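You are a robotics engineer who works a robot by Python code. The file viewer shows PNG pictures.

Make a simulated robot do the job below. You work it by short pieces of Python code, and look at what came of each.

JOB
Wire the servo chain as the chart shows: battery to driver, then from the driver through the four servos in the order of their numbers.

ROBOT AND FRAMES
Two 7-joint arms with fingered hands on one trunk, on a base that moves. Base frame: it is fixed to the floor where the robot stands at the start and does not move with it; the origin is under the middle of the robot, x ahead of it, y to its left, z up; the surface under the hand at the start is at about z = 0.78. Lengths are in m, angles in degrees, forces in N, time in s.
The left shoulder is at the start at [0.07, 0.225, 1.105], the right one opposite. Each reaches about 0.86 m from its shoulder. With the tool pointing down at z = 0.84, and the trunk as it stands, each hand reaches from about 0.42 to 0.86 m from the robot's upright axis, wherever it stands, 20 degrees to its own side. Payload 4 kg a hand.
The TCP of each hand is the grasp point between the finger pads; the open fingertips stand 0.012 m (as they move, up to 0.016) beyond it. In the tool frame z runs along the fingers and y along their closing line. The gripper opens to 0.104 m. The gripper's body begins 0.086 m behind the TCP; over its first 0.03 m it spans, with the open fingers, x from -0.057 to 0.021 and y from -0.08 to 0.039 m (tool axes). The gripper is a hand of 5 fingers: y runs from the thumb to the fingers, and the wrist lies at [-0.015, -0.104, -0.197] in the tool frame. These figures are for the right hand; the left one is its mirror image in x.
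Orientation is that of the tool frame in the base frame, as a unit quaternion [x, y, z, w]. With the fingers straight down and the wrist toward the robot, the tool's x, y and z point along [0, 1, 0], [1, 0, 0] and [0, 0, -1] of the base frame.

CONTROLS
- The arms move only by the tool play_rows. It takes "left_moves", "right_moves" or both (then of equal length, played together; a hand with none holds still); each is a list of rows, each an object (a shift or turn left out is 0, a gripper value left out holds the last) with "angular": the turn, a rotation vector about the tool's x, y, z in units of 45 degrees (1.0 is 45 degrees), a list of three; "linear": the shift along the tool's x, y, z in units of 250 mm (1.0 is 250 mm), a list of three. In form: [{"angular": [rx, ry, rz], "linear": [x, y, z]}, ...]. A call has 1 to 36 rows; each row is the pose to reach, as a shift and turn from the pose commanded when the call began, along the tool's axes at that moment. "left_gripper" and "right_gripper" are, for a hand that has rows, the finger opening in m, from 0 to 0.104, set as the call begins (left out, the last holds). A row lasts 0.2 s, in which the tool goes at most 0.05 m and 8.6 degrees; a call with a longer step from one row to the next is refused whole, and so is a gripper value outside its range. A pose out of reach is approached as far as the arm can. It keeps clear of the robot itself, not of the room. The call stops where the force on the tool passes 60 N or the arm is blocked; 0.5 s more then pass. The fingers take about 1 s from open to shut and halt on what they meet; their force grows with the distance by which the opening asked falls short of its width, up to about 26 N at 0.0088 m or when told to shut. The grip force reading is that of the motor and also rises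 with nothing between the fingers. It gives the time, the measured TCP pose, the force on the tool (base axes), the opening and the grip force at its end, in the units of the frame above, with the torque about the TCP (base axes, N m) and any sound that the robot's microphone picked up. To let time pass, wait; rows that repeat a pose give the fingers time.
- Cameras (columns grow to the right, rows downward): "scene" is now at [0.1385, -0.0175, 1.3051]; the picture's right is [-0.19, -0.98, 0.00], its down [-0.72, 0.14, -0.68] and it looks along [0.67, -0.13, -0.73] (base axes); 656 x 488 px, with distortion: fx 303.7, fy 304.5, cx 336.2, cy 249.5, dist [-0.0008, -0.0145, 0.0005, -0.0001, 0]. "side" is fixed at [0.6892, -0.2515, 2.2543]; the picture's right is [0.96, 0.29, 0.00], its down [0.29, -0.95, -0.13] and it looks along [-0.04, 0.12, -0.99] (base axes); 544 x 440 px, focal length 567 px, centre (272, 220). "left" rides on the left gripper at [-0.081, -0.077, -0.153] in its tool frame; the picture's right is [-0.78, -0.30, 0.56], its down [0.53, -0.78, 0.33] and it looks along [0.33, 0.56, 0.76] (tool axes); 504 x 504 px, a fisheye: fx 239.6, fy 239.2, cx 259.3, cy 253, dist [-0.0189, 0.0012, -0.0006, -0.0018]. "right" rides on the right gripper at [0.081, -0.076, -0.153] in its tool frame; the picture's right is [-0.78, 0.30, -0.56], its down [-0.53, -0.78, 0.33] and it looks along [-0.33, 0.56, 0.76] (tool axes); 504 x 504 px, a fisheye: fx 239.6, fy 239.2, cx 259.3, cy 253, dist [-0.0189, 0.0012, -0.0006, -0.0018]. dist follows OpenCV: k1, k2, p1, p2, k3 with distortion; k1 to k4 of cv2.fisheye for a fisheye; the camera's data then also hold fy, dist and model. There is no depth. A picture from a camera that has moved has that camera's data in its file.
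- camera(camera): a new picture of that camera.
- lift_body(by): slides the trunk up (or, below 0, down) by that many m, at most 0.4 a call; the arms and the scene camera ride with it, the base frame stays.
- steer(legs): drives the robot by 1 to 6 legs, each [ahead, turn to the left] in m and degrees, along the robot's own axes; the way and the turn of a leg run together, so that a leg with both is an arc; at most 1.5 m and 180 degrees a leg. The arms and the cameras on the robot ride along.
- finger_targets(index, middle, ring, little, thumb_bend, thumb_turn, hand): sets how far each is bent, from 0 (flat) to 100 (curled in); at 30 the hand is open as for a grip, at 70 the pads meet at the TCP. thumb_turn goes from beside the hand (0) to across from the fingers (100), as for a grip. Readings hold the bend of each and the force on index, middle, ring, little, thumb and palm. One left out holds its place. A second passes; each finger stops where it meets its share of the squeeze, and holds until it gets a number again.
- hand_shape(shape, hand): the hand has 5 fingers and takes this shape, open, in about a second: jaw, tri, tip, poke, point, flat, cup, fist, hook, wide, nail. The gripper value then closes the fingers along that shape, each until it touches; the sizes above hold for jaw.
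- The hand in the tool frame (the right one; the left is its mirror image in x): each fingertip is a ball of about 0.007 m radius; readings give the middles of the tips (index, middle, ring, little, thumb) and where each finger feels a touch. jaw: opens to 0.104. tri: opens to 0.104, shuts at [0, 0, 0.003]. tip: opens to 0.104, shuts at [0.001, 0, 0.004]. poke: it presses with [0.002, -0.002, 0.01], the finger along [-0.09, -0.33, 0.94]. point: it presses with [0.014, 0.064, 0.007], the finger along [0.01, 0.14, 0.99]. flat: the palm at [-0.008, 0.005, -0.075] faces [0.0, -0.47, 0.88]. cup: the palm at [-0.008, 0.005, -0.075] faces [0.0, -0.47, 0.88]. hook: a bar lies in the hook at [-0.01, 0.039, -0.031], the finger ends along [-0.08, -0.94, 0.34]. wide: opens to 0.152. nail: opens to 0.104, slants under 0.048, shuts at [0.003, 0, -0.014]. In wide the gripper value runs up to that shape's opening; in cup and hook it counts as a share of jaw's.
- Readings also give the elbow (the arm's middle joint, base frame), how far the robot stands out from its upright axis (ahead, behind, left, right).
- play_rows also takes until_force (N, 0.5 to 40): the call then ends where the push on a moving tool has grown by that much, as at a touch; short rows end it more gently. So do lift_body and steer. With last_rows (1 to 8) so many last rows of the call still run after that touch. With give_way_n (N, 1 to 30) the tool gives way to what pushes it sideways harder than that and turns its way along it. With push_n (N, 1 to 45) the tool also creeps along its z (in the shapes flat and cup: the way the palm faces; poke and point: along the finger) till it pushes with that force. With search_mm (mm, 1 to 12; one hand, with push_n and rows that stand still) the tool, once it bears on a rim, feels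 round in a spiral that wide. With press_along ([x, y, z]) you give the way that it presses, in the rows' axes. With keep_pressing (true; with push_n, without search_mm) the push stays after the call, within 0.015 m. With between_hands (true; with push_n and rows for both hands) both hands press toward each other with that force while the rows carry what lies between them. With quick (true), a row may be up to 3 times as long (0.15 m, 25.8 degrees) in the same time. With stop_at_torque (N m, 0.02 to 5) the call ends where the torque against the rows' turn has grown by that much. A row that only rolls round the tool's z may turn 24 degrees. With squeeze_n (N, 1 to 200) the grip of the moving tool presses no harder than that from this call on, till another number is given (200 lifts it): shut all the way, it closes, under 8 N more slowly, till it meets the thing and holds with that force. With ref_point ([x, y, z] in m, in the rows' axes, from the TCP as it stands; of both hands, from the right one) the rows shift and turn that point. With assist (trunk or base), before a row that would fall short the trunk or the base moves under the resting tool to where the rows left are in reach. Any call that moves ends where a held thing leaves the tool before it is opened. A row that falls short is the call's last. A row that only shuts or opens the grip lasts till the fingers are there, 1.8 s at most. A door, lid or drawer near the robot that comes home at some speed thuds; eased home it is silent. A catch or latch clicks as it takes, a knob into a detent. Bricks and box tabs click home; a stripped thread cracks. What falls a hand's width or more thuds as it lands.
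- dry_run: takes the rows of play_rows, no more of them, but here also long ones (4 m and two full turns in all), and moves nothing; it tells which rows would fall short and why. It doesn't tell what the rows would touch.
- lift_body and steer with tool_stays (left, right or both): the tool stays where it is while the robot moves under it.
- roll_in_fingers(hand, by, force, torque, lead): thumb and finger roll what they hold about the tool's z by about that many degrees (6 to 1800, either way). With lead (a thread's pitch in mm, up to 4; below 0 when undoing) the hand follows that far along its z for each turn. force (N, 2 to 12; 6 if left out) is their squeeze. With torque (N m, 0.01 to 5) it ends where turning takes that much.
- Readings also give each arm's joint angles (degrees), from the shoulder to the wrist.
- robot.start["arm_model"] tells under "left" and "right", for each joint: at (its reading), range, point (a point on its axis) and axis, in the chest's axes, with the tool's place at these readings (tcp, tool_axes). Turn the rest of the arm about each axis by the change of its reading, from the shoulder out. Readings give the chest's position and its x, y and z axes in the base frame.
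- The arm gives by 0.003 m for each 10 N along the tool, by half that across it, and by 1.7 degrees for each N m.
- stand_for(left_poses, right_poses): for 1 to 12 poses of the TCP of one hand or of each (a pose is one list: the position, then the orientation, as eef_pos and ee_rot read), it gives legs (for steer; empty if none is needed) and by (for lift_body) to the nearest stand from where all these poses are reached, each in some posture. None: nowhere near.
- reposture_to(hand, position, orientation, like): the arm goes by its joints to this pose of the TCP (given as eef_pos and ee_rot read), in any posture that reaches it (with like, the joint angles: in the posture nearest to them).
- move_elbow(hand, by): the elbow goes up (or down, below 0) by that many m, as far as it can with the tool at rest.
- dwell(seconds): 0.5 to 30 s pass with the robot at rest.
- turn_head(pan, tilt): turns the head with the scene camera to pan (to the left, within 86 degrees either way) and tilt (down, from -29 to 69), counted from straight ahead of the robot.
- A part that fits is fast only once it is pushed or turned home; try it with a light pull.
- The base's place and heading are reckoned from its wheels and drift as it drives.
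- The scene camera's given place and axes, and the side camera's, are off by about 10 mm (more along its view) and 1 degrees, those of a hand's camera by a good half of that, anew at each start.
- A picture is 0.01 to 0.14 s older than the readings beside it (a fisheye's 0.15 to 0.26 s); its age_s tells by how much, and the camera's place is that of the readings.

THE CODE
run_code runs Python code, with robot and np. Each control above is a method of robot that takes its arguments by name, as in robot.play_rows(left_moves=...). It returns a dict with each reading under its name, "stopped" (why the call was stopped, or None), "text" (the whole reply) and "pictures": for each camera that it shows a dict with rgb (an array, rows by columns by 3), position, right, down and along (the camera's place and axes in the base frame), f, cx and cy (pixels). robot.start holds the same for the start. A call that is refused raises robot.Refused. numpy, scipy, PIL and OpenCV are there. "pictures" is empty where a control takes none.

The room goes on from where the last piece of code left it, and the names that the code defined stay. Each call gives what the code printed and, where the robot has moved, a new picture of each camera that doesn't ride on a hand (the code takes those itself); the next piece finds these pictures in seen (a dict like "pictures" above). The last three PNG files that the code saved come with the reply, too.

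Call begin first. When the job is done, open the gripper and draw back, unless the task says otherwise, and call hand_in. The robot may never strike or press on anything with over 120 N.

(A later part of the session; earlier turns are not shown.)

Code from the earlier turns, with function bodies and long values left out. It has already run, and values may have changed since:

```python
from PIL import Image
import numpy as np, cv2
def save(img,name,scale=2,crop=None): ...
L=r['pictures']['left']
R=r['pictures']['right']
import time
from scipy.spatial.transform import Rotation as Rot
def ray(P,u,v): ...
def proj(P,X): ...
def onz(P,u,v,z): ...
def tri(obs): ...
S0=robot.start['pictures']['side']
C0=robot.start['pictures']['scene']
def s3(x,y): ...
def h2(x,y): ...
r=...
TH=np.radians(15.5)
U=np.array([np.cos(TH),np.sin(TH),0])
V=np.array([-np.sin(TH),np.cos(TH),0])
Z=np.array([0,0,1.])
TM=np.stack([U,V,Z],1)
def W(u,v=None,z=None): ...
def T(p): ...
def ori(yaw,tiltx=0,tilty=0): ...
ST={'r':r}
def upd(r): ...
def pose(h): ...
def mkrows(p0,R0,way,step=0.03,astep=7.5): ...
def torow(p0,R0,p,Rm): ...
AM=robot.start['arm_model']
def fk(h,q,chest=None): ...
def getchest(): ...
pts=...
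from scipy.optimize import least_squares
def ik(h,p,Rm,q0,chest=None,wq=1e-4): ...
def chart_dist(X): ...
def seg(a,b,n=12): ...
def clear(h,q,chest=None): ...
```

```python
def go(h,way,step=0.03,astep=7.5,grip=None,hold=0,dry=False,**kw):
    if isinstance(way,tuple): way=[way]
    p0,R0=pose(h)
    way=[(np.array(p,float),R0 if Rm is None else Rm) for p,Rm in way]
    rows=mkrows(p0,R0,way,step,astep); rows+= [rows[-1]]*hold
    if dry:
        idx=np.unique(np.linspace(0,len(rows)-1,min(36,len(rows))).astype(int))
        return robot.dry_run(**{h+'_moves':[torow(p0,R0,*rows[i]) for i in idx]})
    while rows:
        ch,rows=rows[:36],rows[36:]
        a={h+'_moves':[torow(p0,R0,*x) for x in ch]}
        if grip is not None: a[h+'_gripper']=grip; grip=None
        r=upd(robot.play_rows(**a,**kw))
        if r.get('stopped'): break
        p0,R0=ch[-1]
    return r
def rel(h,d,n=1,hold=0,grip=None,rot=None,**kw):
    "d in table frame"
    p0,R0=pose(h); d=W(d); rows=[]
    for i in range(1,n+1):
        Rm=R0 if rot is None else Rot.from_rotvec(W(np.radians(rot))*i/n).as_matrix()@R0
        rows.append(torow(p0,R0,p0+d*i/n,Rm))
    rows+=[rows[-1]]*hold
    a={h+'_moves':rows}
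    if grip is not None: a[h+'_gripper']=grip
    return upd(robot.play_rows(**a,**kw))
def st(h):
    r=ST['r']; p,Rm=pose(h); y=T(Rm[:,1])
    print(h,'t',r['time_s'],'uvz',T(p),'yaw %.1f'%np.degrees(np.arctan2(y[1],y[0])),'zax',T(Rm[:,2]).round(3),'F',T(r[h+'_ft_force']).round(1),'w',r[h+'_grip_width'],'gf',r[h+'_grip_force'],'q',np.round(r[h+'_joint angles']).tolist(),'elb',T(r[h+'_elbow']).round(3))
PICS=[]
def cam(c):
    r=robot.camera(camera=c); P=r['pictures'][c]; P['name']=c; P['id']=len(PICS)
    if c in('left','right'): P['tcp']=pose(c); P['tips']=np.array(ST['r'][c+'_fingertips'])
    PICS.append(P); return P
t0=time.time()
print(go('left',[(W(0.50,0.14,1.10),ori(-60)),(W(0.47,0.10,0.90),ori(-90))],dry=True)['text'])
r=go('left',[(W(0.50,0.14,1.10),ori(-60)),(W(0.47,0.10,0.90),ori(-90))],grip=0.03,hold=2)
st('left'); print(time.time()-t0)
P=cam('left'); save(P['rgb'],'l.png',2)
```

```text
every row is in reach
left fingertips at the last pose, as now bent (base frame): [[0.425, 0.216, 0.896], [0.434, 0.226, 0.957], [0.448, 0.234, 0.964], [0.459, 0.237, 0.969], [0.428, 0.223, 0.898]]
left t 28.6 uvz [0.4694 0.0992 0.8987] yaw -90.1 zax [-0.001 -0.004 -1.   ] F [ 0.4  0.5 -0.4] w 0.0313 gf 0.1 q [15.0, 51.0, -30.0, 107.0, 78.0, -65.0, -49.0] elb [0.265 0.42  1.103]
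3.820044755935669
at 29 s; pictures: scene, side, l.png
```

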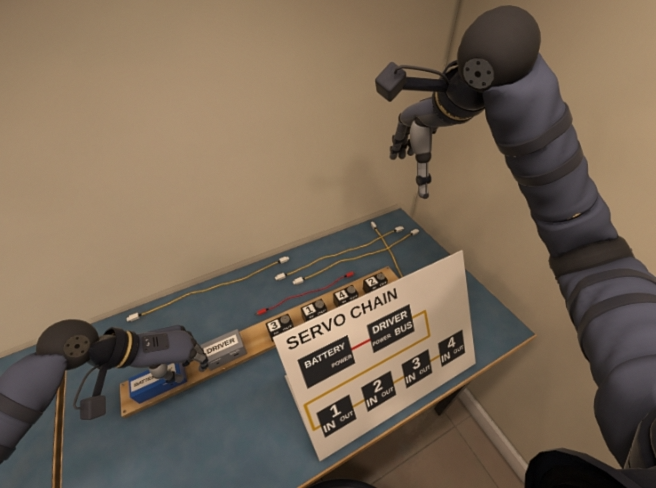

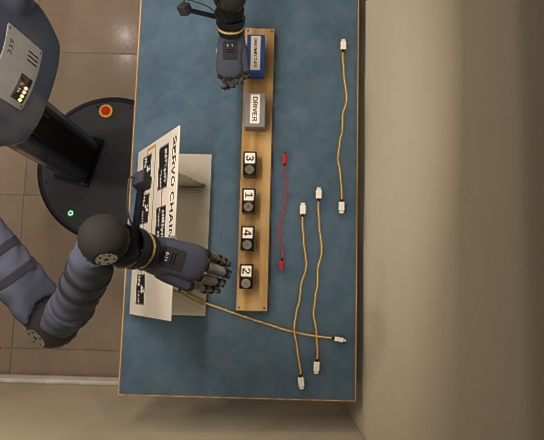

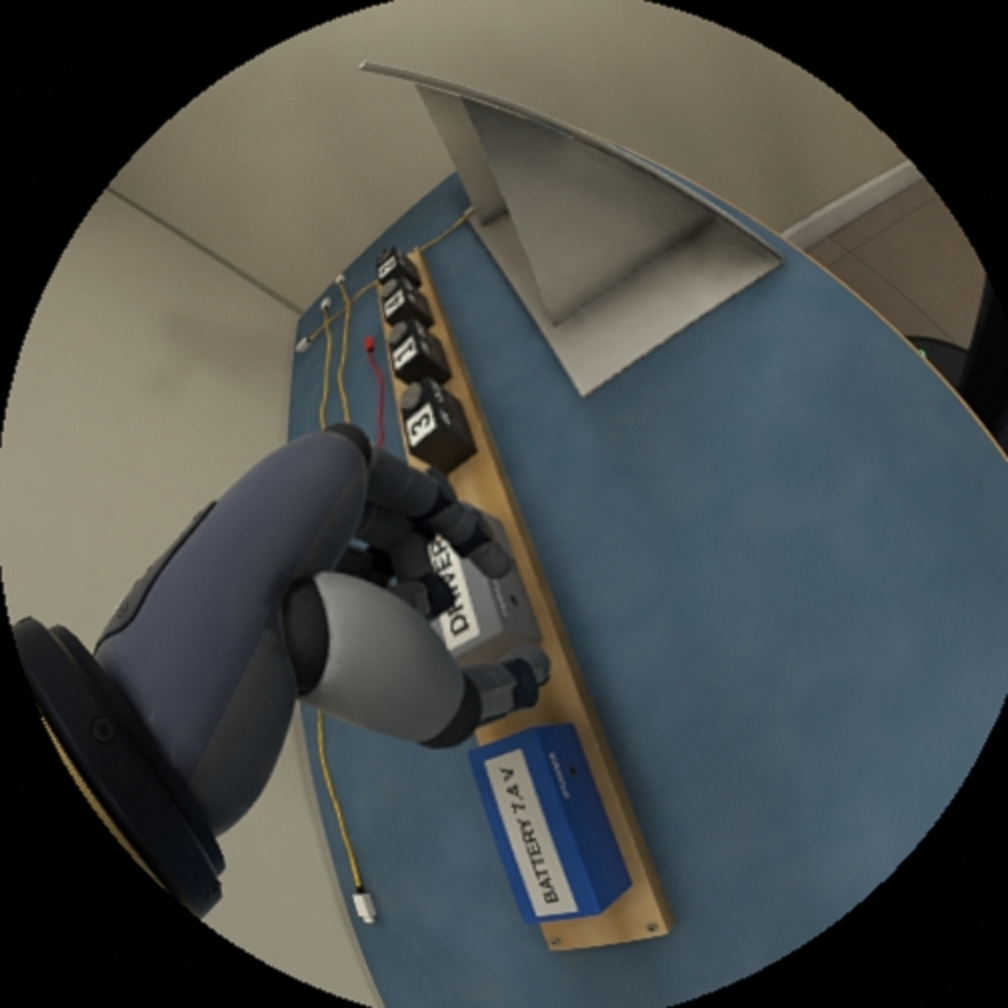

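```python
def pview(P,o,ex,ey,w,h,res=0.0002,grid=0.01,gain=1.0,gamma=1.0,marks=None):
    "o centre (table frame), ex/ey image right/down dirs (table frame)"
    nx,ny=int(w/res),int(h/res)
    a=(np.arange(nx)-nx/2+.5)*res; b=(np.arange(ny)-ny/2+.5)*res
    A,B=np.meshgrid(a,b); o=np.array(o,float); ex=np.array(ex,float); ey=np.array(ey,float)
    X=(o+A[...,None]*ex+B[...,None]*ey).reshape(-1,3)@TM.T
    uv=proj(P,X).reshape(ny,nx,2).astype(np.float32)
    im=cv2.remap(P['rgb'],uv[...,0],uv[...,1],cv2.INTER_CUBIC)
    im=np.clip(255*(im/255.*gain)**gamma,0,255).astype(np.uint8).copy()
    if grid:
        c0=o@ex; c1=o@ey; sx=ex.sum(); sy=ey.sum()
        for k in range(int(np.ceil((c0-w/2)/grid)),int(np.floor((c0+w/2)/grid))+1):
            x=int(round((k*grid-c0)/res+nx/2-.5)); cv2.line(im,(x,0),(x,8),(255,255,0),1); cv2.putText(im,'%d'%round(k*grid*1000*np.sign(sx)),(x-12,20),0,0.35,(255,255,0),1)
        for k in range(int(np.ceil((c1-h/2)/grid)),int(np.floor((c1+h/2)/grid))+1):
            y=int(round((k*grid-c1)/res+ny/2-.5)); cv2.line(im,(0,y),(8,y),(255,255,0),1); cv2.putText(im,'%d'%round(k*grid*1000*np.sign(sy)),(10,y+4),0,0.35,(255,255,0),1)
    return im
def front(P,u,v,z,w=0.12,h=0.06,res=0.0002,**k): return pview(P,(u,v,z),(0,-1,0),(0,0,-1),w,h,res,**k)
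def top(P,u,v,z,w=0.12,h=0.12,res=0.0002,**k): return pview(P,(u,v,z),(0,-1,0),(-1,0,0),w,h,res,**k)
def put(im,name): Image.fromarray(im).save(name)
way=[(W(0.53,0.06,0.97),ori(-90,0,40)),(W(0.56,0.0,0.94),ori(-90,0,75))]
print(T(way[1][1][:,2]), T(way[1][0]+way[1][1]@np.array([-0.081,-0.077,-0.153])))
print(go('left',way,dry=True)['text'])
q,ep,ea=ik('left',*way[1],ST['r']['left_joint angles']);print(q,ep,ea,clear('left',q))
```

```text
[ 0.9659  0.     -0.2588] [0.3912 0.077  0.9014]
every row is in reach
left fingertips at the last pose, as now bent (base frame): [[0.55, 0.13, 0.94], [0.498, 0.142, 0.962], [0.493, 0.144, 0.98], [0.489, 0.145, 0.992], [0.537, 0.173, 0.941]]
[ -8.4051  16.1248 -17.5965 110.5538  14.4753 -19.1439 -82.6729] 1.7783906303201686e-06 0.00589558701017028 {'up': (0.342, 0.612), 'fore': (0.112, 0.372), 'wrist': (0.083, 0.285), 'cam': (0.126, 0.376)}
at 29 s; pictures: scene, side
```

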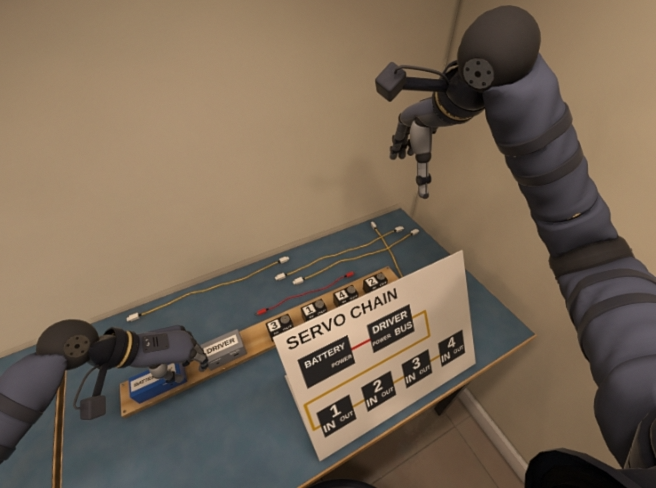

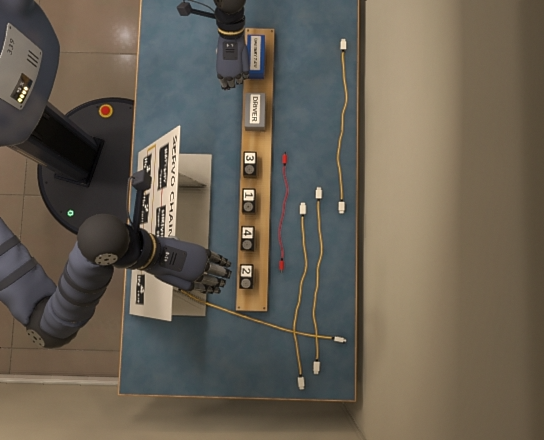

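```python
r=go('left',way[0],hold=2); P1=cam('left')
r=go('left',way[1],hold=2); P2=cam('left'); st('left'); print(clear('left',r['left_joint angles']))
r=go('left',(W(0.59,-0.01,0.905),ori(-90,0,75)),hold=2,step=0.015); P3=cam('left'); st('left'); print(clear('left',r['left_joint angles']))
save(P2['rgb'],'l0.png',2);save(P3['rgb'],'l.png',2)
put(front(P3,0.507,0.05,0.82,0.14,0.07,0.00015,gamma=0.7),'f.png')
```

```text
left t 32.0 uvz [0.561  0.0014 0.9387] yaw -89.8 zax [ 0.967  0.005 -0.253] F [ 0.4 -0.1  0. ] w 0.0313 gf 0.1 q [-5.0, 25.0, -26.0, 110.0, -10.0, -18.0, -50.0] elb [0.154 0.326 1.002]
{'up': (0.358, 0.584), 'fore': (0.113, 0.372), 'wrist': (0.085, 0.284), 'cam': (0.128, 0.375)}
left t 33.2 uvz [ 0.5889 -0.0125  0.9049] yaw -89.9 zax [ 0.967  0.001 -0.255] F [0.2 0.5 0. ] w 0.0313 gf 0.1 q [0.0, 22.0, -27.0, 99.0, -11.0, -12.0, -50.0] elb [0.176 0.303 0.994]
{'up': (0.335, 0.564), 'fore': (0.109, 0.342), 'wrist': (0.103, 0.255), 'cam': (0.142, 0.346)}
at 33 s; pictures: scene, side, l0.png, l.png, f.png
```

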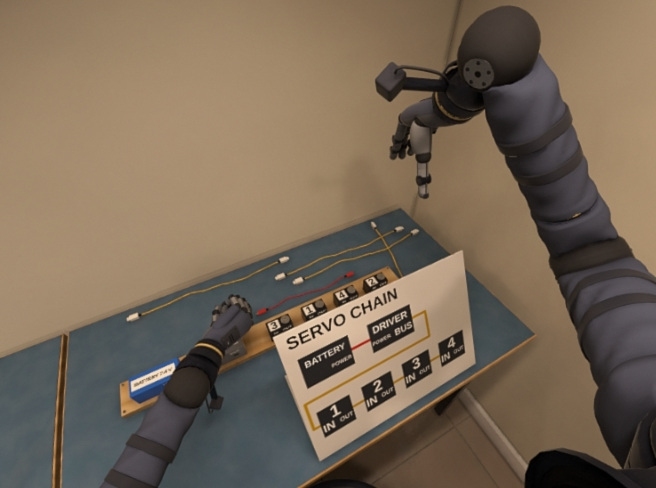

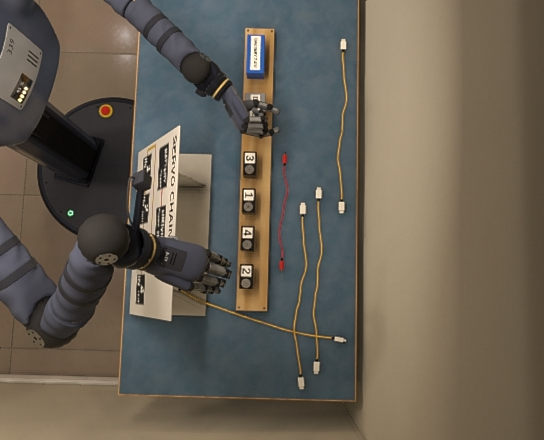

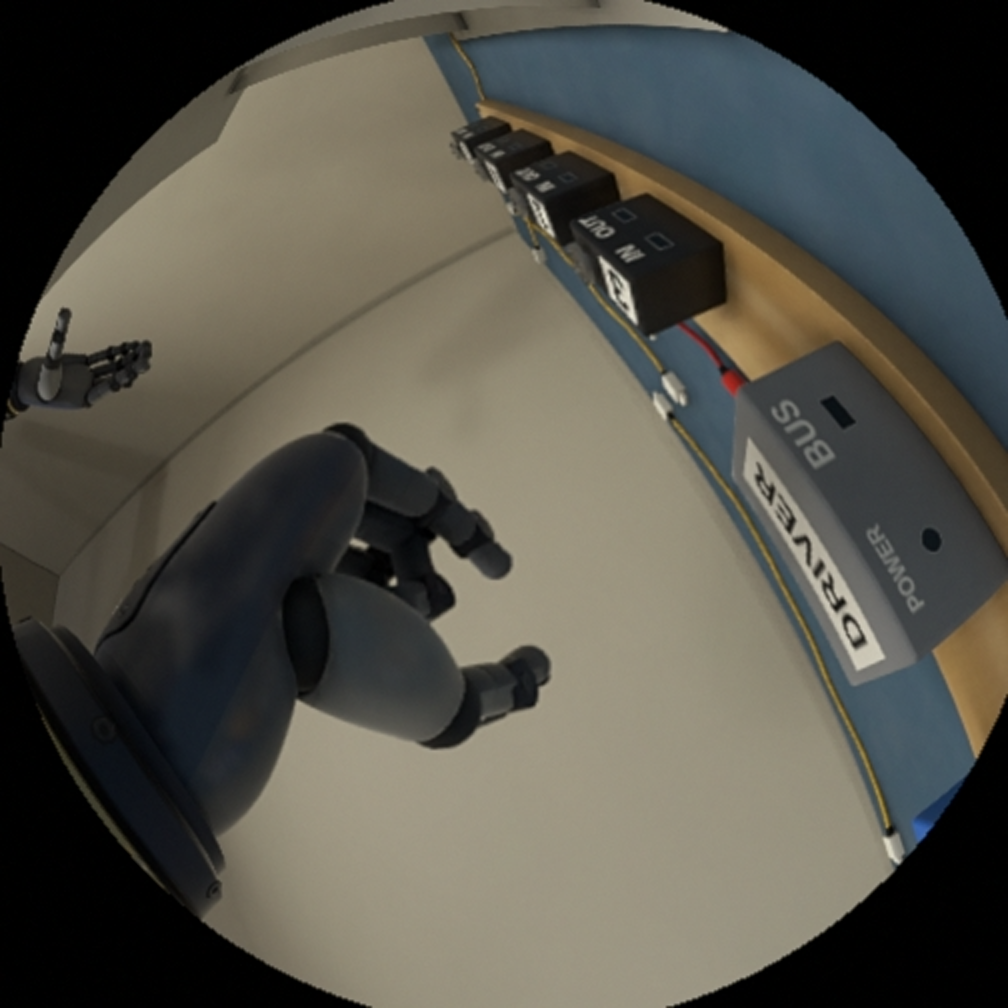

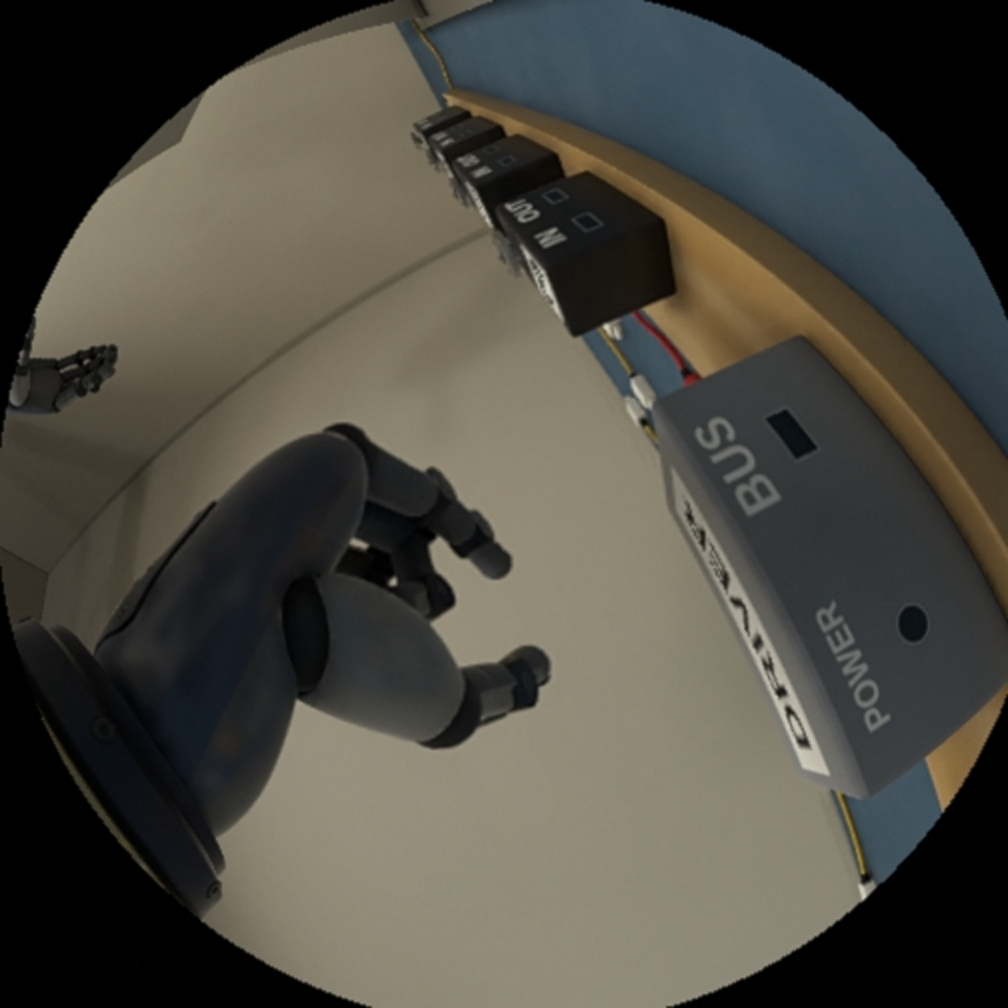

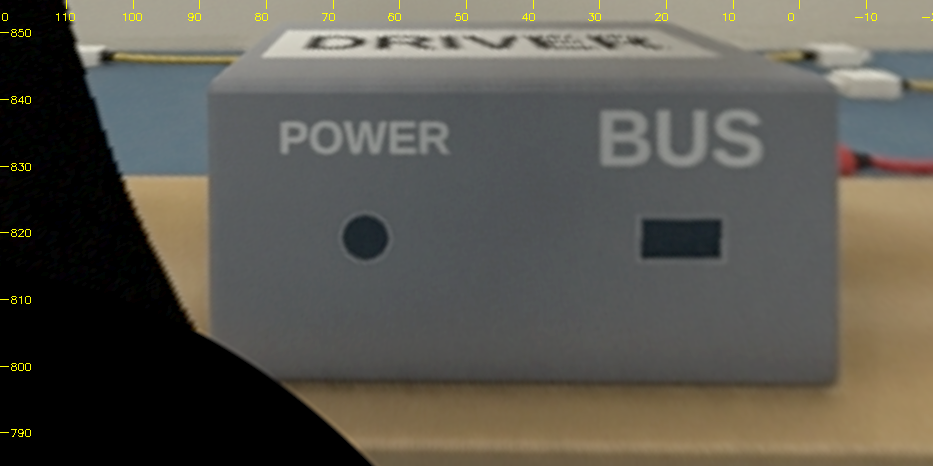

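```python
def simpath(h,way,verbose=False):
    if isinstance(way,tuple): way=[way]
    p0,R0=pose(h); q=np.array(ST['r'][h+'_joint angles'],float); mn={}; err=0
    for p,Rm in mkrows(p0,R0,[(np.array(a,float),R0 if b is None else b) for a,b in way],0.05,15):
        q,ep,ea=ik(h,p,Rm,q); c=clear(h,q); err=max(err,ep)
        for k,v in c.items(): mn[k]=(min(mn.get(k,(9,9))[0],v[0]),min(mn.get(k,(9,9))[1],v[1]))
    return mn,q.round(0),round(err,4)
views=[(0.59,0.09,0.91,-90,0,75),(0.57,0.14,0.92,-100,0,55),(0.55,0.10,0.92,-65,0,50),(0.53,0.10,0.92,-45,0,25),(0.56,0.13,0.90,-20,0,0),(0.56,0.17,0.90,10,0,0),(0.50,0.10,0.90,-50,20,0),(0.45,0.12,0.86,-90,0,0),(0.46,0.08,0.88,-110,0,15),(0.45,0.05,0.85,-90,0,15)]
LV=[PICS[0],P1,P2,P3]
for u,v,z,a,b,c in views:
    w=(W(u,v,z),ori(a,b,c)); s=simpath('left',w)
    m=min(min(x) for x in s[0].values())
    if m<0.04 or s[2]>0.002: print('skip',s); continue
    r=go('left',w,hold=3); LV.append(cam('left')); st('left')
def mosaic(ims,n=3):
    h=max(i.shape[0] for i in ims); w=max(i.shape[1] for i in ims); rows=(len(ims)+n-1)//n
    M=np.zeros((rows*(h+2),n*(w+2),3),np.uint8)
    for k,i in enumerate(ims): M[k//n*(h+2):k//n*(h+2)+i.shape[0],k%n*(w+2):k%n*(w+2)+i.shape[1]]=i
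    return M
put(mosaic([front(P,0.507,0.12,0.82,0.28,0.07,0.0005,gamma=0.7,grid=0.02) for P in LV],2),'f.png')
put(mosaic([top(P,0.53,0.12,0.842,0.28,0.08,0.0005,grid=0.02) for P in LV],2),'t.png')
```

```text
left t 34.7 uvz [0.5907 0.0897 0.9093] yaw -90.2 zax [ 0.965 -0.003 -0.261] F [0.1 0.5 0. ] w 0.0313 gf 0.0 q [-7.0, 37.0, -22.0, 103.0, -5.0, -5.0, -44.0] elb [0.167 0.385 1.037]
left t 36.3 uvz [0.5704 0.1414 0.9219] yaw -100.2 zax [ 0.805 -0.144 -0.576] F [ 0.7  0.4 -0.1] w 0.0313 gf 0.1 q [22.0, 72.0, -59.0, 108.0, 23.0, -1.0, -30.0] elb [0.261 0.482 1.195]
left t 38.0 uvz [0.5504 0.1008 0.9192] yaw -64.7 zax [ 0.691  0.33  -0.644] F [-0.6 -0.2  0.3] w 0.0313 gf 0.1 q [-3.0, 35.0, -26.0, 119.0, -7.0, -51.0, -19.0] elb [0.181 0.373 1.029]
left t 39.7 uvz [0.5299 0.0984 0.9187] yaw -45.4 zax [ 0.303  0.295 -0.906] F [0.3 0.1 0.9] w 0.0313 gf 0.0 q [2.0, 27.0, -18.0, 121.0, 7.0, -72.0, -8.0] elb [0.189 0.334 1.01 ]
left t 41.4 uvz [0.5587 0.1304 0.9004] yaw -19.8 zax [-0.001 -0.003 -1.   ] F [ 0.   0.8 -0.6] w 0.0313 gf 0.1 q [4.0, 21.0, -2.0, 111.0, 19.0, -75.0, 6.0] elb [0.198 0.301 0.998]
left t 42.9 uvz [0.5585 0.1716 0.9014] yaw 10.2 zax [-0.003  0.006 -1.   ] F [ 0.9  0.3 -0.4] w 0.0313 gf 0.1 q [3.0, 13.0, 1.0, 113.0, -4.0, -82.0, 27.0] elb [0.178 0.26  0.984]
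left t 45.4 uvz [0.5009 0.101  0.8991] yaw -50.2 zax [-0.215  0.26  -0.941] F [0.  0.4 0.3] w 0.0313 gf 0.0 q [14.0, 23.0, -13.0, 107.0, 32.0, -96.0, -14.0] elb [0.25  0.295 1.013]
left t 47.3 uvz [0.4518 0.1191 0.8615] yaw -89.6 zax [ 0.  0. -1.] F [0.6 0.4 0.1] w 0.0313 gf 0.0 q [-1.0, 33.0, -6.0, 106.0, 65.0, -81.0, -61.0] elb [0.19  0.365 1.024]
left t 48.8 uvz [0.4589 0.0784 0.8803] yaw -110.2 zax [ 0.239 -0.087 -0.967] F [ 0.4 -0.1 -0.7] w 0.0313 gf 0.0 q [3.0, 33.0, -12.0, 109.0, 66.0, -79.0, -79.0] elb [0.206 0.36  1.028]
left t 50.1 uvz [0.449  0.0501 0.8478] yaw -90.1 zax [ 0.264  0.002 -0.964] F [ 0.3 -0.4  0.2] w 0.0313 gf 0.1 q [-5.0, 24.0, -12.0, 112.0, 46.0, -68.0, -62.0] elb [0.158 0.33  1.003]
at 50 s; pictures: scene, side, f.png, t.png
```

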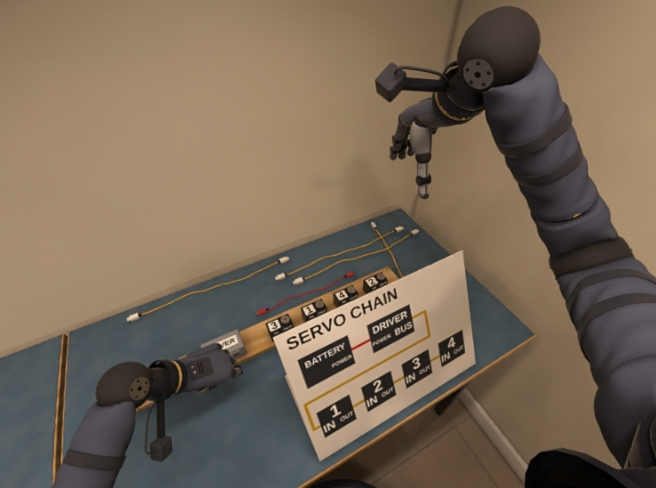

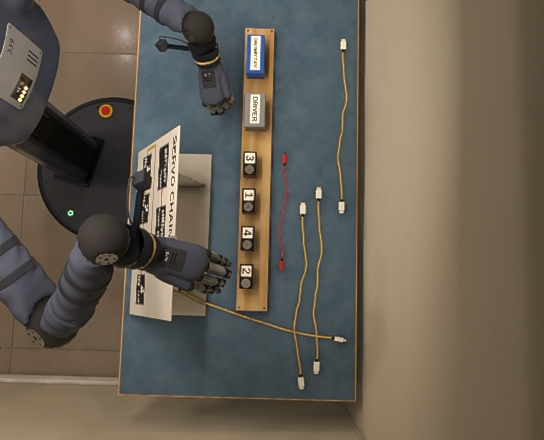

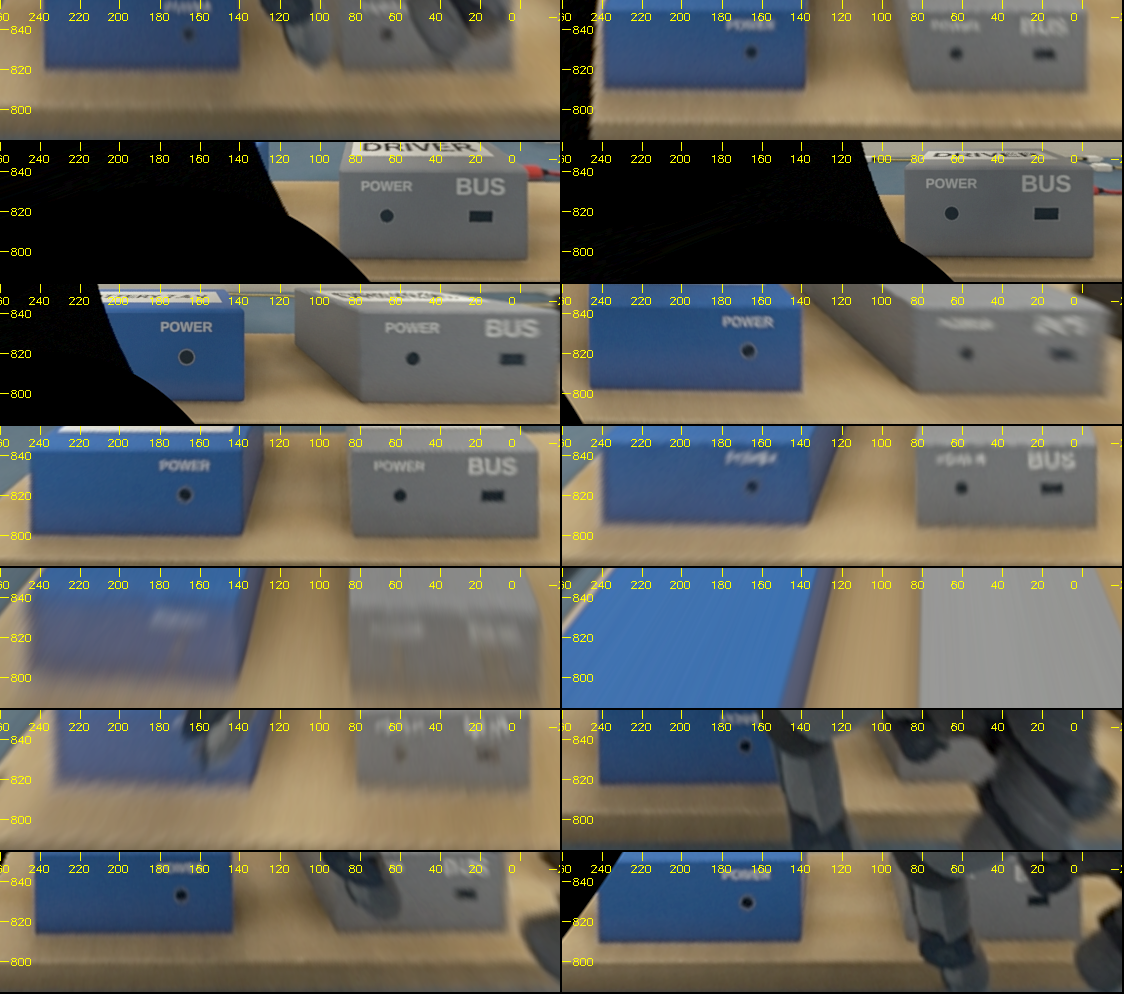

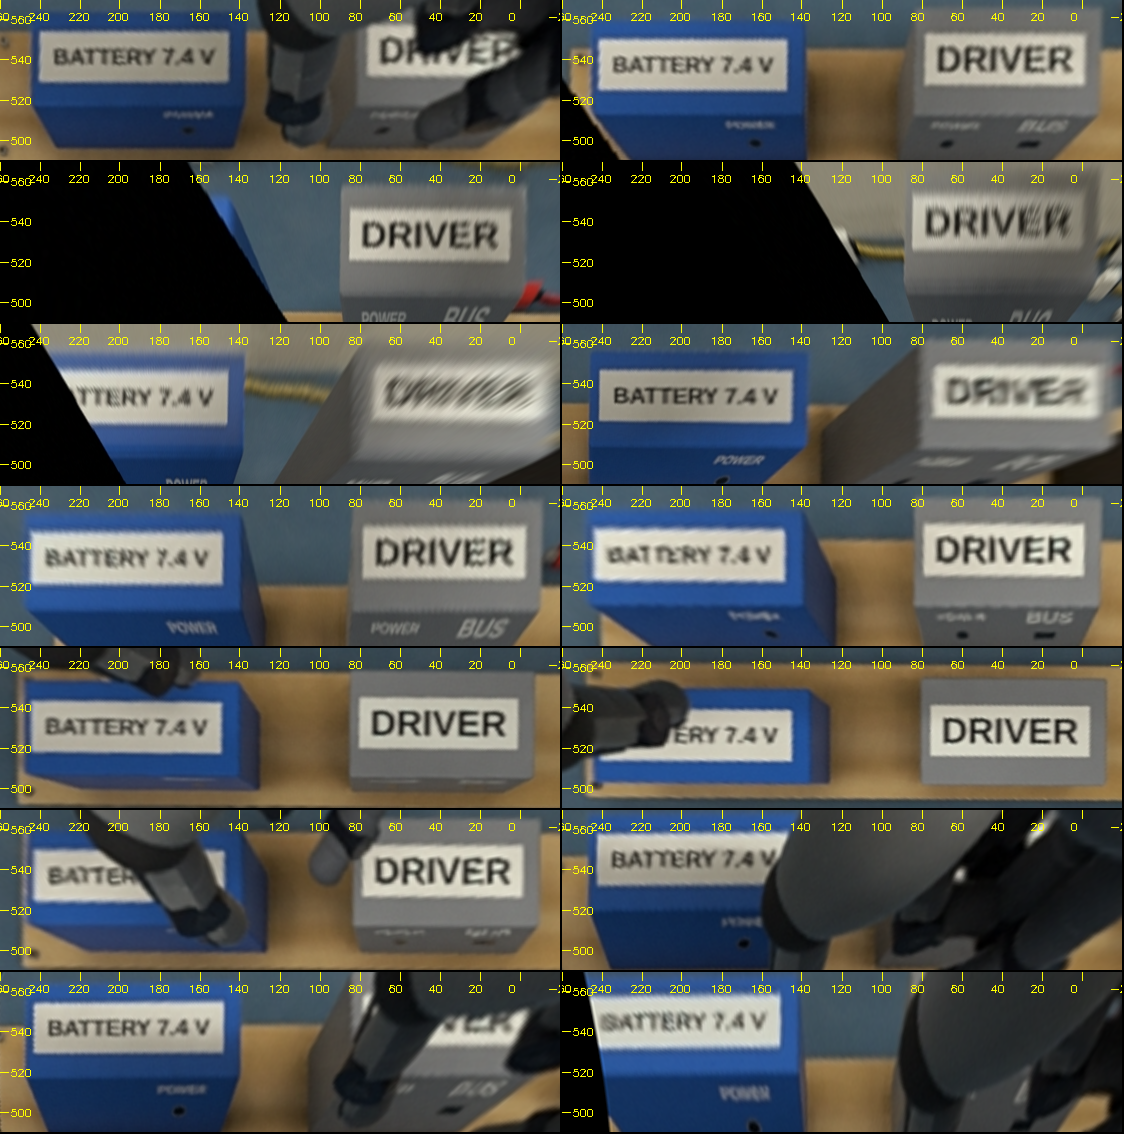

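```python
CAL={'left':np.zeros(6),'right':np.zeros(6)}
def cc(P,x=None):
    "calibrated camera"
    if x is None: x=CAL.get(P.get('name'),np.zeros(6))
    if 'raw' in P: P=P['raw']
    A=np.stack([P['right'],P['down'],P['along']],1); A2=A@Rot.from_rotvec(x[3:]).as_matrix()
    Q=dict(P); Q['raw']=P; Q['position']=np.array(P['position'])+A@x[:3]; Q['right'],Q['down'],Q['along']=A2.T
    return Q
OBS=[] # (name, P, uv)
def addf(i,name,x,y):
    x-=(i%2)*562; y-=(i//2)*142
    X=W(0.507,0.12-(x-280+.5)*0.0005,0.82-(y-70+.5)*0.0005); OBS.append((name,LV[i],proj(LV[i],X)[0]))
def addt(i,name,x,y):
    x-=(i%2)*562; y-=(i//2)*162
    X=W(0.53-(y-80+.5)*0.0005,0.12-(x-280+.5)*0.0005,0.842); OBS.append((name,LV[i],proj(LV[i],X)[0]))
F={0:dict(bat=(188,34),drvP=(386,34)),1:dict(bat=(751,52),drvP=(956,53),bus=(1044,54)),2:dict(drvP=(386,215),bus=(481,216)),3:dict(drvP=(951,213),bus=(1046,213)),4:dict(bat=(186,357),drvP=(412,358),bus=(512,359)),5:dict(bat=(748,351),drvP=(966,353),bus=(1062,353)),6:dict(bat=(185,494),drvP=(400,495),bus=(492,495)),7:dict(bat=(752,487),drvP=(962,488),bus=(1052,488)),10:dict(drvP=(400,754),bus=(488,755)),11:dict(bat=(745,746)),12:dict(bat=(181,895),bus=(466,893)),13:dict(bat=(747,902))}
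for i,d in F.items():
    for n,(x,y) in d.items(): addf(i,n,x,y)
Tt=[(0,'b',39,229,31,83),(1,'b',598,787,39,91),(1,'d',924,1086,33,86),(2,'d',349,511,208,261),(5,'b',599,793,370,422),(6,'b',31,223,532,584),(6,'d',363,526,527,580),(7,'b',594,785,528,581),(7,'d',923,1084,523,576),(8,'b',31,222,701,753),(8,'d',359,518,697,748),(9,'d',930,1090,705,756),(10,'d',362,523,844,897),(12,'b',34,224,1001,1053)]
for i,n,x0,x1,y0,y1 in Tt:
    for k,(x,y) in enumerate([(x0,y0),(x1,y0),(x0,y1),(x1,y1)]): addt(i,n+str(k),x,y)
def bundle(OBS,hands=('left',),sig=0.4):
    names=sorted(set(o[0] for o in OBS)); 
    X0=np.array([tri([(cc(P),*uv) for n,P,uv in OBS if n==nm])[0] for nm in names])
    by={}
    for n,P,uv in OBS: by.setdefault(P['id'],(P,[],[])); by[P['id']][1].append(names.index(n)); by[P['id']][2].append(uv)
    nh=len(hands)
    def f(x):
        cal=dict(CAL); cal.update({h:x[6*i:6*i+6] for i,h in enumerate(hands)}); X=x[6*nh:].reshape(-1,3)
        res=[((proj(cc(P,cal[P['name']]),X[ix])-np.array(uv))/sig).ravel() for P,ix,uv in by.values()]
        res+=[x[6*i:6*i+6]/np.array([.006]*3+[.012]*3) for i in range(nh)]
        return np.concatenate(res)
    s=least_squares(f,np.r_[np.concatenate([CAL[h] for h in hands]),X0.ravel()],loss='soft_l1',x_scale=0.001)
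    for i,h in enumerate(hands): CAL[h]=s.x[6*i:6*i+6]
    X=s.x[6*nh:].reshape(-1,3); cov=np.linalg.inv(s.jac.T@s.jac)
    for i,h in enumerate(hands): print(h,'cal mm',(CAL[h][:3]*1000).round(2),'deg',np.degrees(CAL[h][3:]).round(2),'sd',(np.sqrt(np.diag(cov))[6*i:6*i+6]*1000).round(2))
    print('rms px',[(k,round(float(np.sqrt(((proj(cc(P),X[ix])-np.array(uv))**2).mean())),2)) for k,(P,ix,uv) in by.items()])
    return {n:T(x) for n,x in zip(names,X)}
LM=bundle(OBS)
for k,v in LM.items(): print(k,v)
```

```text
left cal mm [ 0.47 -3.8  12.25] deg [-0.33  1.07 -0.39] sd [0.7  0.46 0.33 1.62 2.71 1.41]
rms px [(0, 0.94), (1, 0.94), (2, 1.87), (3, 0.65), (4, 2.0), (5, 0.47), (6, 0.48), (7, 0.78), (10, 0.71), (11, 0.76), (12, 1.7), (13, 0.86), (8, 0.63), (9, 0.49)]
b0 [0.5459 0.2327 0.8404]
b1 [0.5452 0.1413 0.8414]
b2 [0.521  0.2325 0.8408]
b3 [0.5204 0.1411 0.8419]
bat [0.5102 0.1595 0.8186]
bus [0.5086 0.0131 0.8211]
d0 [0.547  0.0758 0.8422]
d1 [ 0.5476 -0.0006  0.8424]
d2 [0.5224 0.0755 0.8424]
d3 [ 0.5229 -0.001   0.8426]
drvP [0.5087 0.0567 0.8208]
at 50 s; pictures: none, as the robot has not moved
```

```python
def shift(Pa,Pb,box):
    x0,y0,x1,y1=box
    a=cv2.cvtColor(Pa['rgb'],cv2.COLOR_RGB2GRAY).astype(np.float32); b=cv2.cvtColor(Pb['rgb'],cv2.COLOR_RGB2GRAY).astype(np.float32)
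    M=np.array([[1,0,x0],[0,1,y0]],np.float32)
    _,M=cv2.findTransformECC(a[y0:y1,x0:x1],b,M,cv2.MOTION_TRANSLATION,(3,100,1e-6),None,3)
    return M[:,2]-[x0,y0]
Pa=cam('left'); c=proj(cc(Pa),W(0.52,0.17,0.835))[0].astype(int); box=(c[0]-25,c[1]-25,c[0]+25,c[1]+25); print(box)
def rep(tag):
    Pb=cam('left'); r=ST['r']; X=W(0.52,0.17,0.835)
    print(tag,T(r['left_eef_pos']),r['left_ee_rot'],r['left_joint angles'],'cam',T(Pb['position']),'img',shift(Pa,Pb,box).round(2),'pred',(proj(cc(Pb),X)-proj(cc(Pa),X)).round(2),Pb['age_s'])
rep('same')
for i in range(2):
    upd(robot.dwell(seconds=0.5)); rep('dwell')
for i in range(2):
    upd(robot.play_rows(left_moves=[{}]*2)); rep('zero')
for i in range(5):
    upd(robot.play_rows(left_moves=[{'linear':[0,0,-0.04]},{},{},{}])); rep('updown')
for d in ([0.04,0,0],[-0.04,0,0],[0,0.04,0],[0,-0.04,0]):
    upd(robot.play_rows(left_moves=[{'linear':d},{},{},{}])); rep(str(d))
```

```text
(np.int64(232), np.int64(428), np.int64(282), np.int64(478))
same [0.449  0.0501 0.8478] [0.982, 0.133, 0.132, -0.019] [-4.9, 24.5, -12.3, 112.4, 46.3, -68.5, -62.0] cam [0.3314 0.1272 0.9745] img [0.   0.01] pred [[0. 0.]] 0.247
dwell [0.449  0.05   0.8479] [0.982, 0.133, 0.132, -0.019] [-4.9, 24.5, -12.3, 112.4, 46.3, -68.5, -62.0] cam [0.3314 0.1271 0.9746] img [-0.19  0.22] pred [[0.24 0.17]] 0.258
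dwell [0.449  0.05   0.8479] [0.982, 0.133, 0.132, -0.019] [-4.9, 24.5, -12.3, 112.4, 46.3, -68.5, -62.0] cam [0.3314 0.1272 0.9747] img [-0.06  0.19] pred [[0.35 0.03]] 0.235
zero [0.449  0.05   0.8479] [0.982, 0.133, 0.132, -0.019] [-4.9, 24.5, -12.3, 112.4, 46.3, -68.5, -62.0] cam [0.3314 0.1272 0.9747] img [-0.09  0.1 ] pred [[0.36 0.02]] 0.249
zero [0.4489 0.0501 0.8479] [0.982, 0.133, 0.132, -0.019] [-4.9, 24.5, -12.3, 112.4, 46.3, -68.5, -62.0] cam [0.3314 0.1272 0.9746] img [-0.11  0.11] pred [[0.26 0.07]] 0.25
updown [0.4491 0.0505 0.8477] [0.982, 0.133, 0.132, -0.019] [-4.8, 24.6, -12.5, 112.2, 46.3, -68.3, -61.9] cam [0.3327 0.1266 0.9728] img [ 0.28 -0.22] pred [[-0.62  1.45]] 0.252
updown [0.4505 0.0505 0.8484] [0.982, 0.133, 0.132, -0.019] [-4.6, 24.8, -12.6, 112.3, 46.5, -68.4, -61.7] cam [0.3321 0.1269 0.975 ] img [ 1.5  -0.65] pred [[0.36 0.44]] 0.253
updown [0.4487 0.0504 0.848 ] [0.982, 0.133, 0.132, -0.019] [-4.8, 24.1, -12.1, 112.5, 46.1, -68.9, -62.1] cam [0.3316 0.1248 0.9742] img [0.38 0.7 ] pred [[0.42 2.16]] 0.255
updown [0.4492 0.0506 0.8481] [0.982, 0.133, 0.132, -0.019] [-4.7, 24.3, -12.2, 112.4, 46.3, -68.7, -62.0] cam [0.3321 0.1251 0.9742] img [0.6  0.57] pred [[0.74 1.97]] 0.24
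updown [0.449  0.0515 0.8479] [0.982, 0.133, 0.132, -0.019] [-4.8, 24.6, -12.3, 112.5, 46.4, -68.6, -61.9] cam [0.3324 0.1282 0.9744] img [ 0.74 -0.43] pred [[-0.05 -1.16]] 0.258
[0.04, 0, 0] [0.4491 0.051  0.8484] [0.982, 0.133, 0.132, -0.019] [-4.7, 24.7, -12.4, 112.6, 46.4, -68.6, -61.6] cam [0.3323 0.1277 0.9749] img [ 1.22 -0.29] pred [[ 0.59 -0.9 ]] 0.226
[-0.04, 0, 0] [0.449  0.0499 0.8491] [0.982, 0.133, 0.132, -0.019] [-5.0, 24.1, -12.0, 112.7, 46.1, -68.9, -62.1] cam [0.3313 0.1259 0.9755] img [0.4  0.29] pred [[0.95 0.57]] 0.245
[0, 0.04, 0] [0.4489 0.0501 0.8487] [0.982, 0.133, 0.132, -0.018] [-5.0, 24.2, -12.1, 112.6, 46.2, -68.7, -62.0] cam [0.3312 0.1262 0.9751] img [0.41 1.22] pred [[0.49 0.69]] 0.23
[0, -0.04, 0] [0.4491 0.0502 0.8494] [0.982, 0.133, 0.132, -0.018] [-4.9, 24.4, -12.3, 112.7, 46.2, -68.7, -61.8] cam [0.3313 0.1263 0.9758] img [0.94 0.9 ] pred [[1.16 0.27]] 0.232
at 61 s; pictures: scene, side
```

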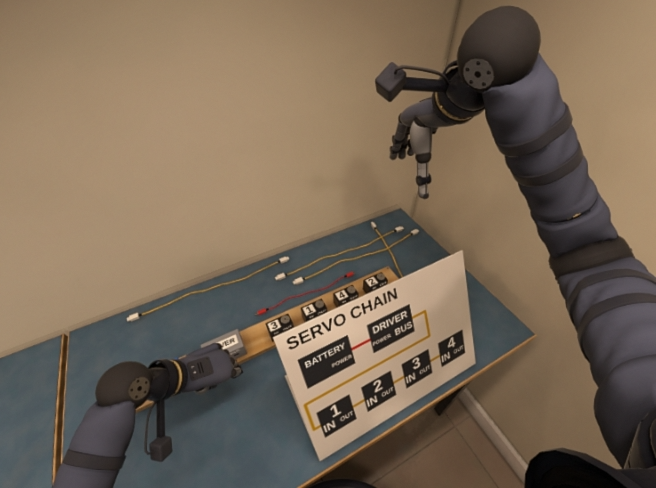

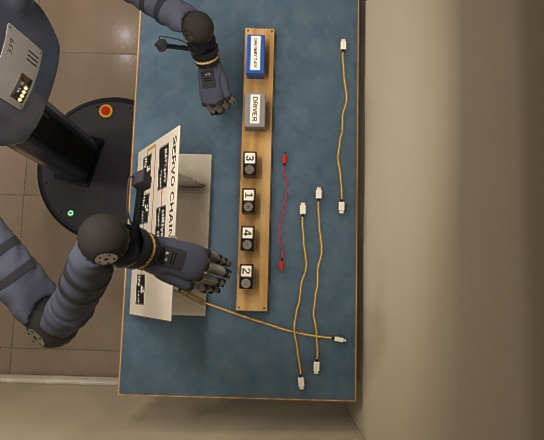

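```python
from scipy.sparse import lil_matrix
DV={}  # per-picture corrections
def cv(P,cal=None,d=None):
    if 'raw' in P: P=P['raw']
    if cal is None: cal=CAL.get(P.get('name'),np.zeros(6))
    if d is None: d=DV.get(P.get('id'),np.zeros(6))
    return cc(P,cal+d)
SV=np.array([.0007]*3+[np.radians(0.2)]*3)
def bundle(OBS,hands=('left',),sig=0.3,quiet=False):
    names=sorted(set(o[0] for o in OBS)); names=[n for n in names if sum(o[0]==n for o in OBS)>=2]
    OBS=[o for o in OBS if o[0] in names]
    X0=np.array([tri([(cv(P),*uv) for n,P,uv in OBS if n==nm])[0] for nm in names])
    by={}
    for n,P,uv in OBS: by.setdefault(P['id'],(P,[],[])); by[P['id']][1].append(names.index(n)); by[P['id']][2].append(uv)
    nh=len(hands); nv=len(by); o1=6*nh; o2=o1+6*nv
    def f(x):
        cal=dict(CAL); cal.update({h:x[6*i:6*i+6] for i,h in enumerate(hands)}); X=x[o2:].reshape(-1,3); D=x[o1:o2].reshape(-1,6)
        e=np.concatenate([((proj(cv(P,cal[P['name']],D[k]),X[ix])-np.array(uv))/sig).ravel() for k,(P,ix,uv) in enumerate(by.values())])
        e=np.sign(e)*np.sqrt(8*(np.sqrt(1+e*e/4)-1))
        return np.concatenate([e,(D/SV).ravel()]+[x[6*i:6*i+6]/np.array([.007]*3+[.012]*3) for i in range(nh)])
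    s=least_squares(f,np.r_[np.concatenate([CAL[h] for h in hands]+[np.zeros(0)]),np.concatenate([DV.get(k,np.zeros(6)) for k in by]),X0.ravel()],x_scale=0.001,max_nfev=25)
    for i,h in enumerate(hands): CAL[h]=s.x[6*i:6*i+6]
    for k,i in enumerate(by): DV[i]=s.x[o1+6*k:o1+6*k+6]
    X=s.x[o2:].reshape(-1,3); sd=np.sqrt(np.diag(np.linalg.inv(s.jac.T@s.jac)))
    if not quiet:
        for i,h in enumerate(hands): print(h,'cal mm',(CAL[h][:3]*1000).round(2),'deg',np.degrees(CAL[h][3:]).round(2),'sd',(sd[6*i:6*i+6]*1000).round(2))
        print('rms px',[(k,len(ix),round(float(np.sqrt(((proj(cv(P),X[ix])-np.array(uv))**2).mean())),2)) for k,(P,ix,uv) in by.items()])
        print('view corr rms',np.sqrt((s.x[o1:o2].reshape(-1,6)**2).mean(0))*1000)
    return {n:T(x) for n,x in zip(names,X)}
LM=bundle(OBS)
for k,v in LM.items(): print(k,v)
put(mosaic([front(cv(P),0.509,-0.05,0.82,0.24,0.07,0.00025,gamma=0.5) for P in (LV[2],LV[3],LV[13])],1),'f.png')
```

```text
left cal mm [ 3.49 -4.26 12.19] deg [-0.35  0.45 -0.02] sd [0.71 0.79 0.64 2.4  2.79 2.96]
rms px [(0, 6, 0.09), (1, 11, 0.15), (2, 6, 0.19), (3, 2, 0.07), (4, 3, 0.09), (5, 7, 0.12), (6, 11, 0.17), (7, 11, 0.18), (10, 6, 0.18), (11, 1, 0.04), (12, 6, 0.19), (13, 1, 0.04), (8, 8, 0.12), (9, 4, 0.16)]
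view corr rms [0.3349 0.4727 0.5359 1.7214 2.4204 1.1684]
b0 [0.5457 0.232  0.8404]
b1 [0.5454 0.1409 0.8407]
b2 [0.5208 0.2318 0.8407]
b3 [0.5206 0.1408 0.8409]
bat [0.51   0.1598 0.8185]
bus [0.5092 0.0136 0.8193]
d0 [0.5476 0.0754 0.841 ]
d1 [ 0.5475 -0.0007  0.8413]
d2 [0.5231 0.0753 0.8408]
d3 [ 0.523  -0.001   0.8412]
drvP [0.5094 0.0574 0.8191]
at 61 s; pictures: f.png
```

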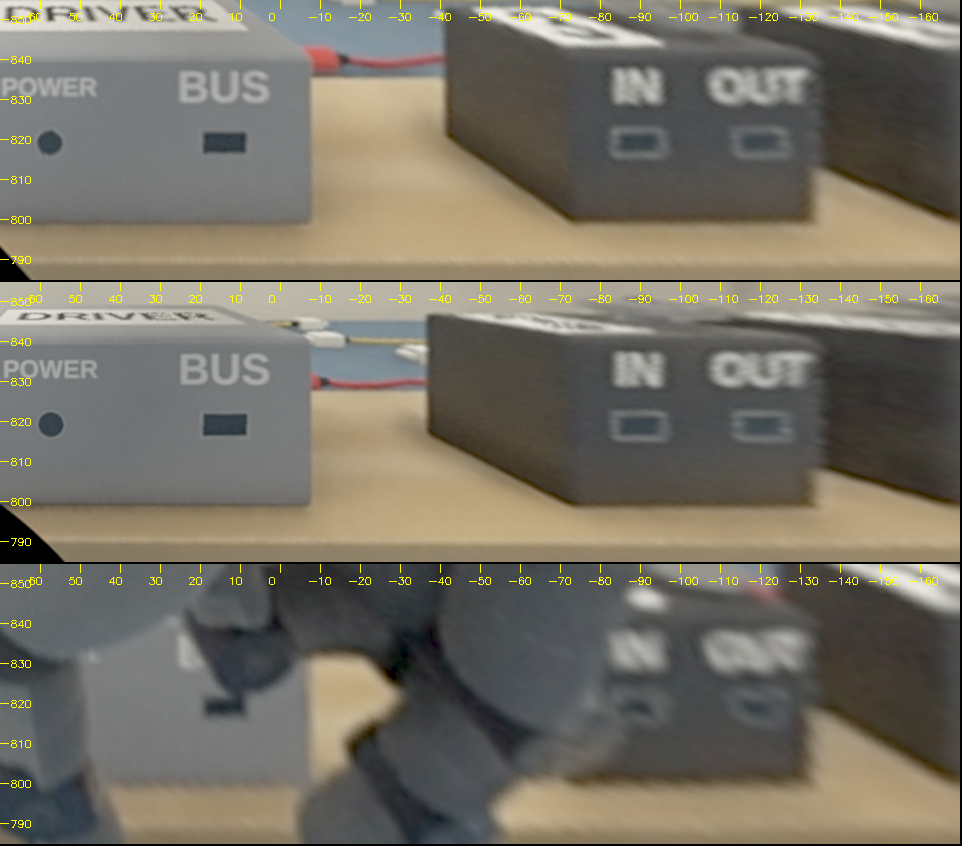

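```python
L['name']='left';R['name']='right'
def vline(obs):
    A=np.zeros((2,2));b=np.zeros(2)
    for P,x,y in obs:
        o,d=ray(P,x,y); o=T(o);d=T(d); n=np.array([-d[1],d[0]]); n/=np.linalg.norm(n); A+=np.outer(n,n); b+=n*(n@o[:2]); print(o,d)
    return np.linalg.solve(A,b)
print('corner',vline([(cv(R),*h2(850,351)),(cv(LV[0]),*h2(200,250)),(cv(LV[3]),*h2(350,300)),(C0,455,40)]))
for nm,(x,y) in dict(farR=(767,1203),farL=(777,10),nearR=(55,1184),nearL=(124,10)).items(): print(nm,T(onz(S0,*s3(x,y),0.78)))
w=[(W(0.50,0.10,0.92),ori(-70)),(W(0.70,0.27,0.90),ori(0))]
print(simpath('left',w))
r=go('left',w,hold=3); Pa=cam('left'); st('left')
r=go('left',(W(0.73,0.29,0.84),ori(0)),hold=3,step=0.02); Pb=cam('left'); st('left')
save(Pb['rgb'],'l.png',2)
put(mosaic([top(cv(P),0.77,0.25,0.785,0.08,0.08,0.00016) for P in (Pa,Pb)],2),'t.png')
```

```text
[ 0.3974 -0.2697  1.1854] [ 0.634  -0.7674 -0.0959]
[0.3887 0.1657 1.0431] [ 0.4234 -0.9059 -0.0111]
[0.4299 0.0541 0.8627] [ 0.4031 -0.8853  0.2319]
[ 0.1288 -0.0539  1.3051] [ 0.6915 -0.6934 -0.2025]
corner [ 0.7985 -0.7371]
farR [ 0.8139 -0.689   0.78  ]
farL [0.8146 0.3734 0.78  ]
nearR [ 0.2156 -0.6895  0.78  ]
nearL [0.2146 0.3573 0.78  ]
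({'up': (0.29, 0.448), 'fore': (0.183, 0.149), 'wrist': (0.133, 0.072), 'cam': (0.161, 0.143)}, array([ 23.,  22.,  11.,  79.,  15., -69.,   0.]), np.float64(0.0))
left t 64.6 uvz [0.7018 0.2714 0.8999] yaw 0.3 zax [ 0.    -0.007 -1.   ] F [-0.2 -0.4  0.2] w 0.0313 gf 0.2 q [23.0, 21.0, 12.0, 78.0, 15.0, -69.0, 0.0] elb [0.292 0.283 1.03 ]
left t 66.1 uvz [0.7274 0.2902 0.8392] yaw 0.2 zax [-0.006  0.008 -1.   ] F [ 0.2 -0.6  0.2] w 0.0313 gf 0.1 q [28.0, 22.0, 10.0, 60.0, 16.0, -56.0, -5.0] elb [0.316 0.276 1.045]
at 66 s; pictures: scene, side, l.png, t.png
```

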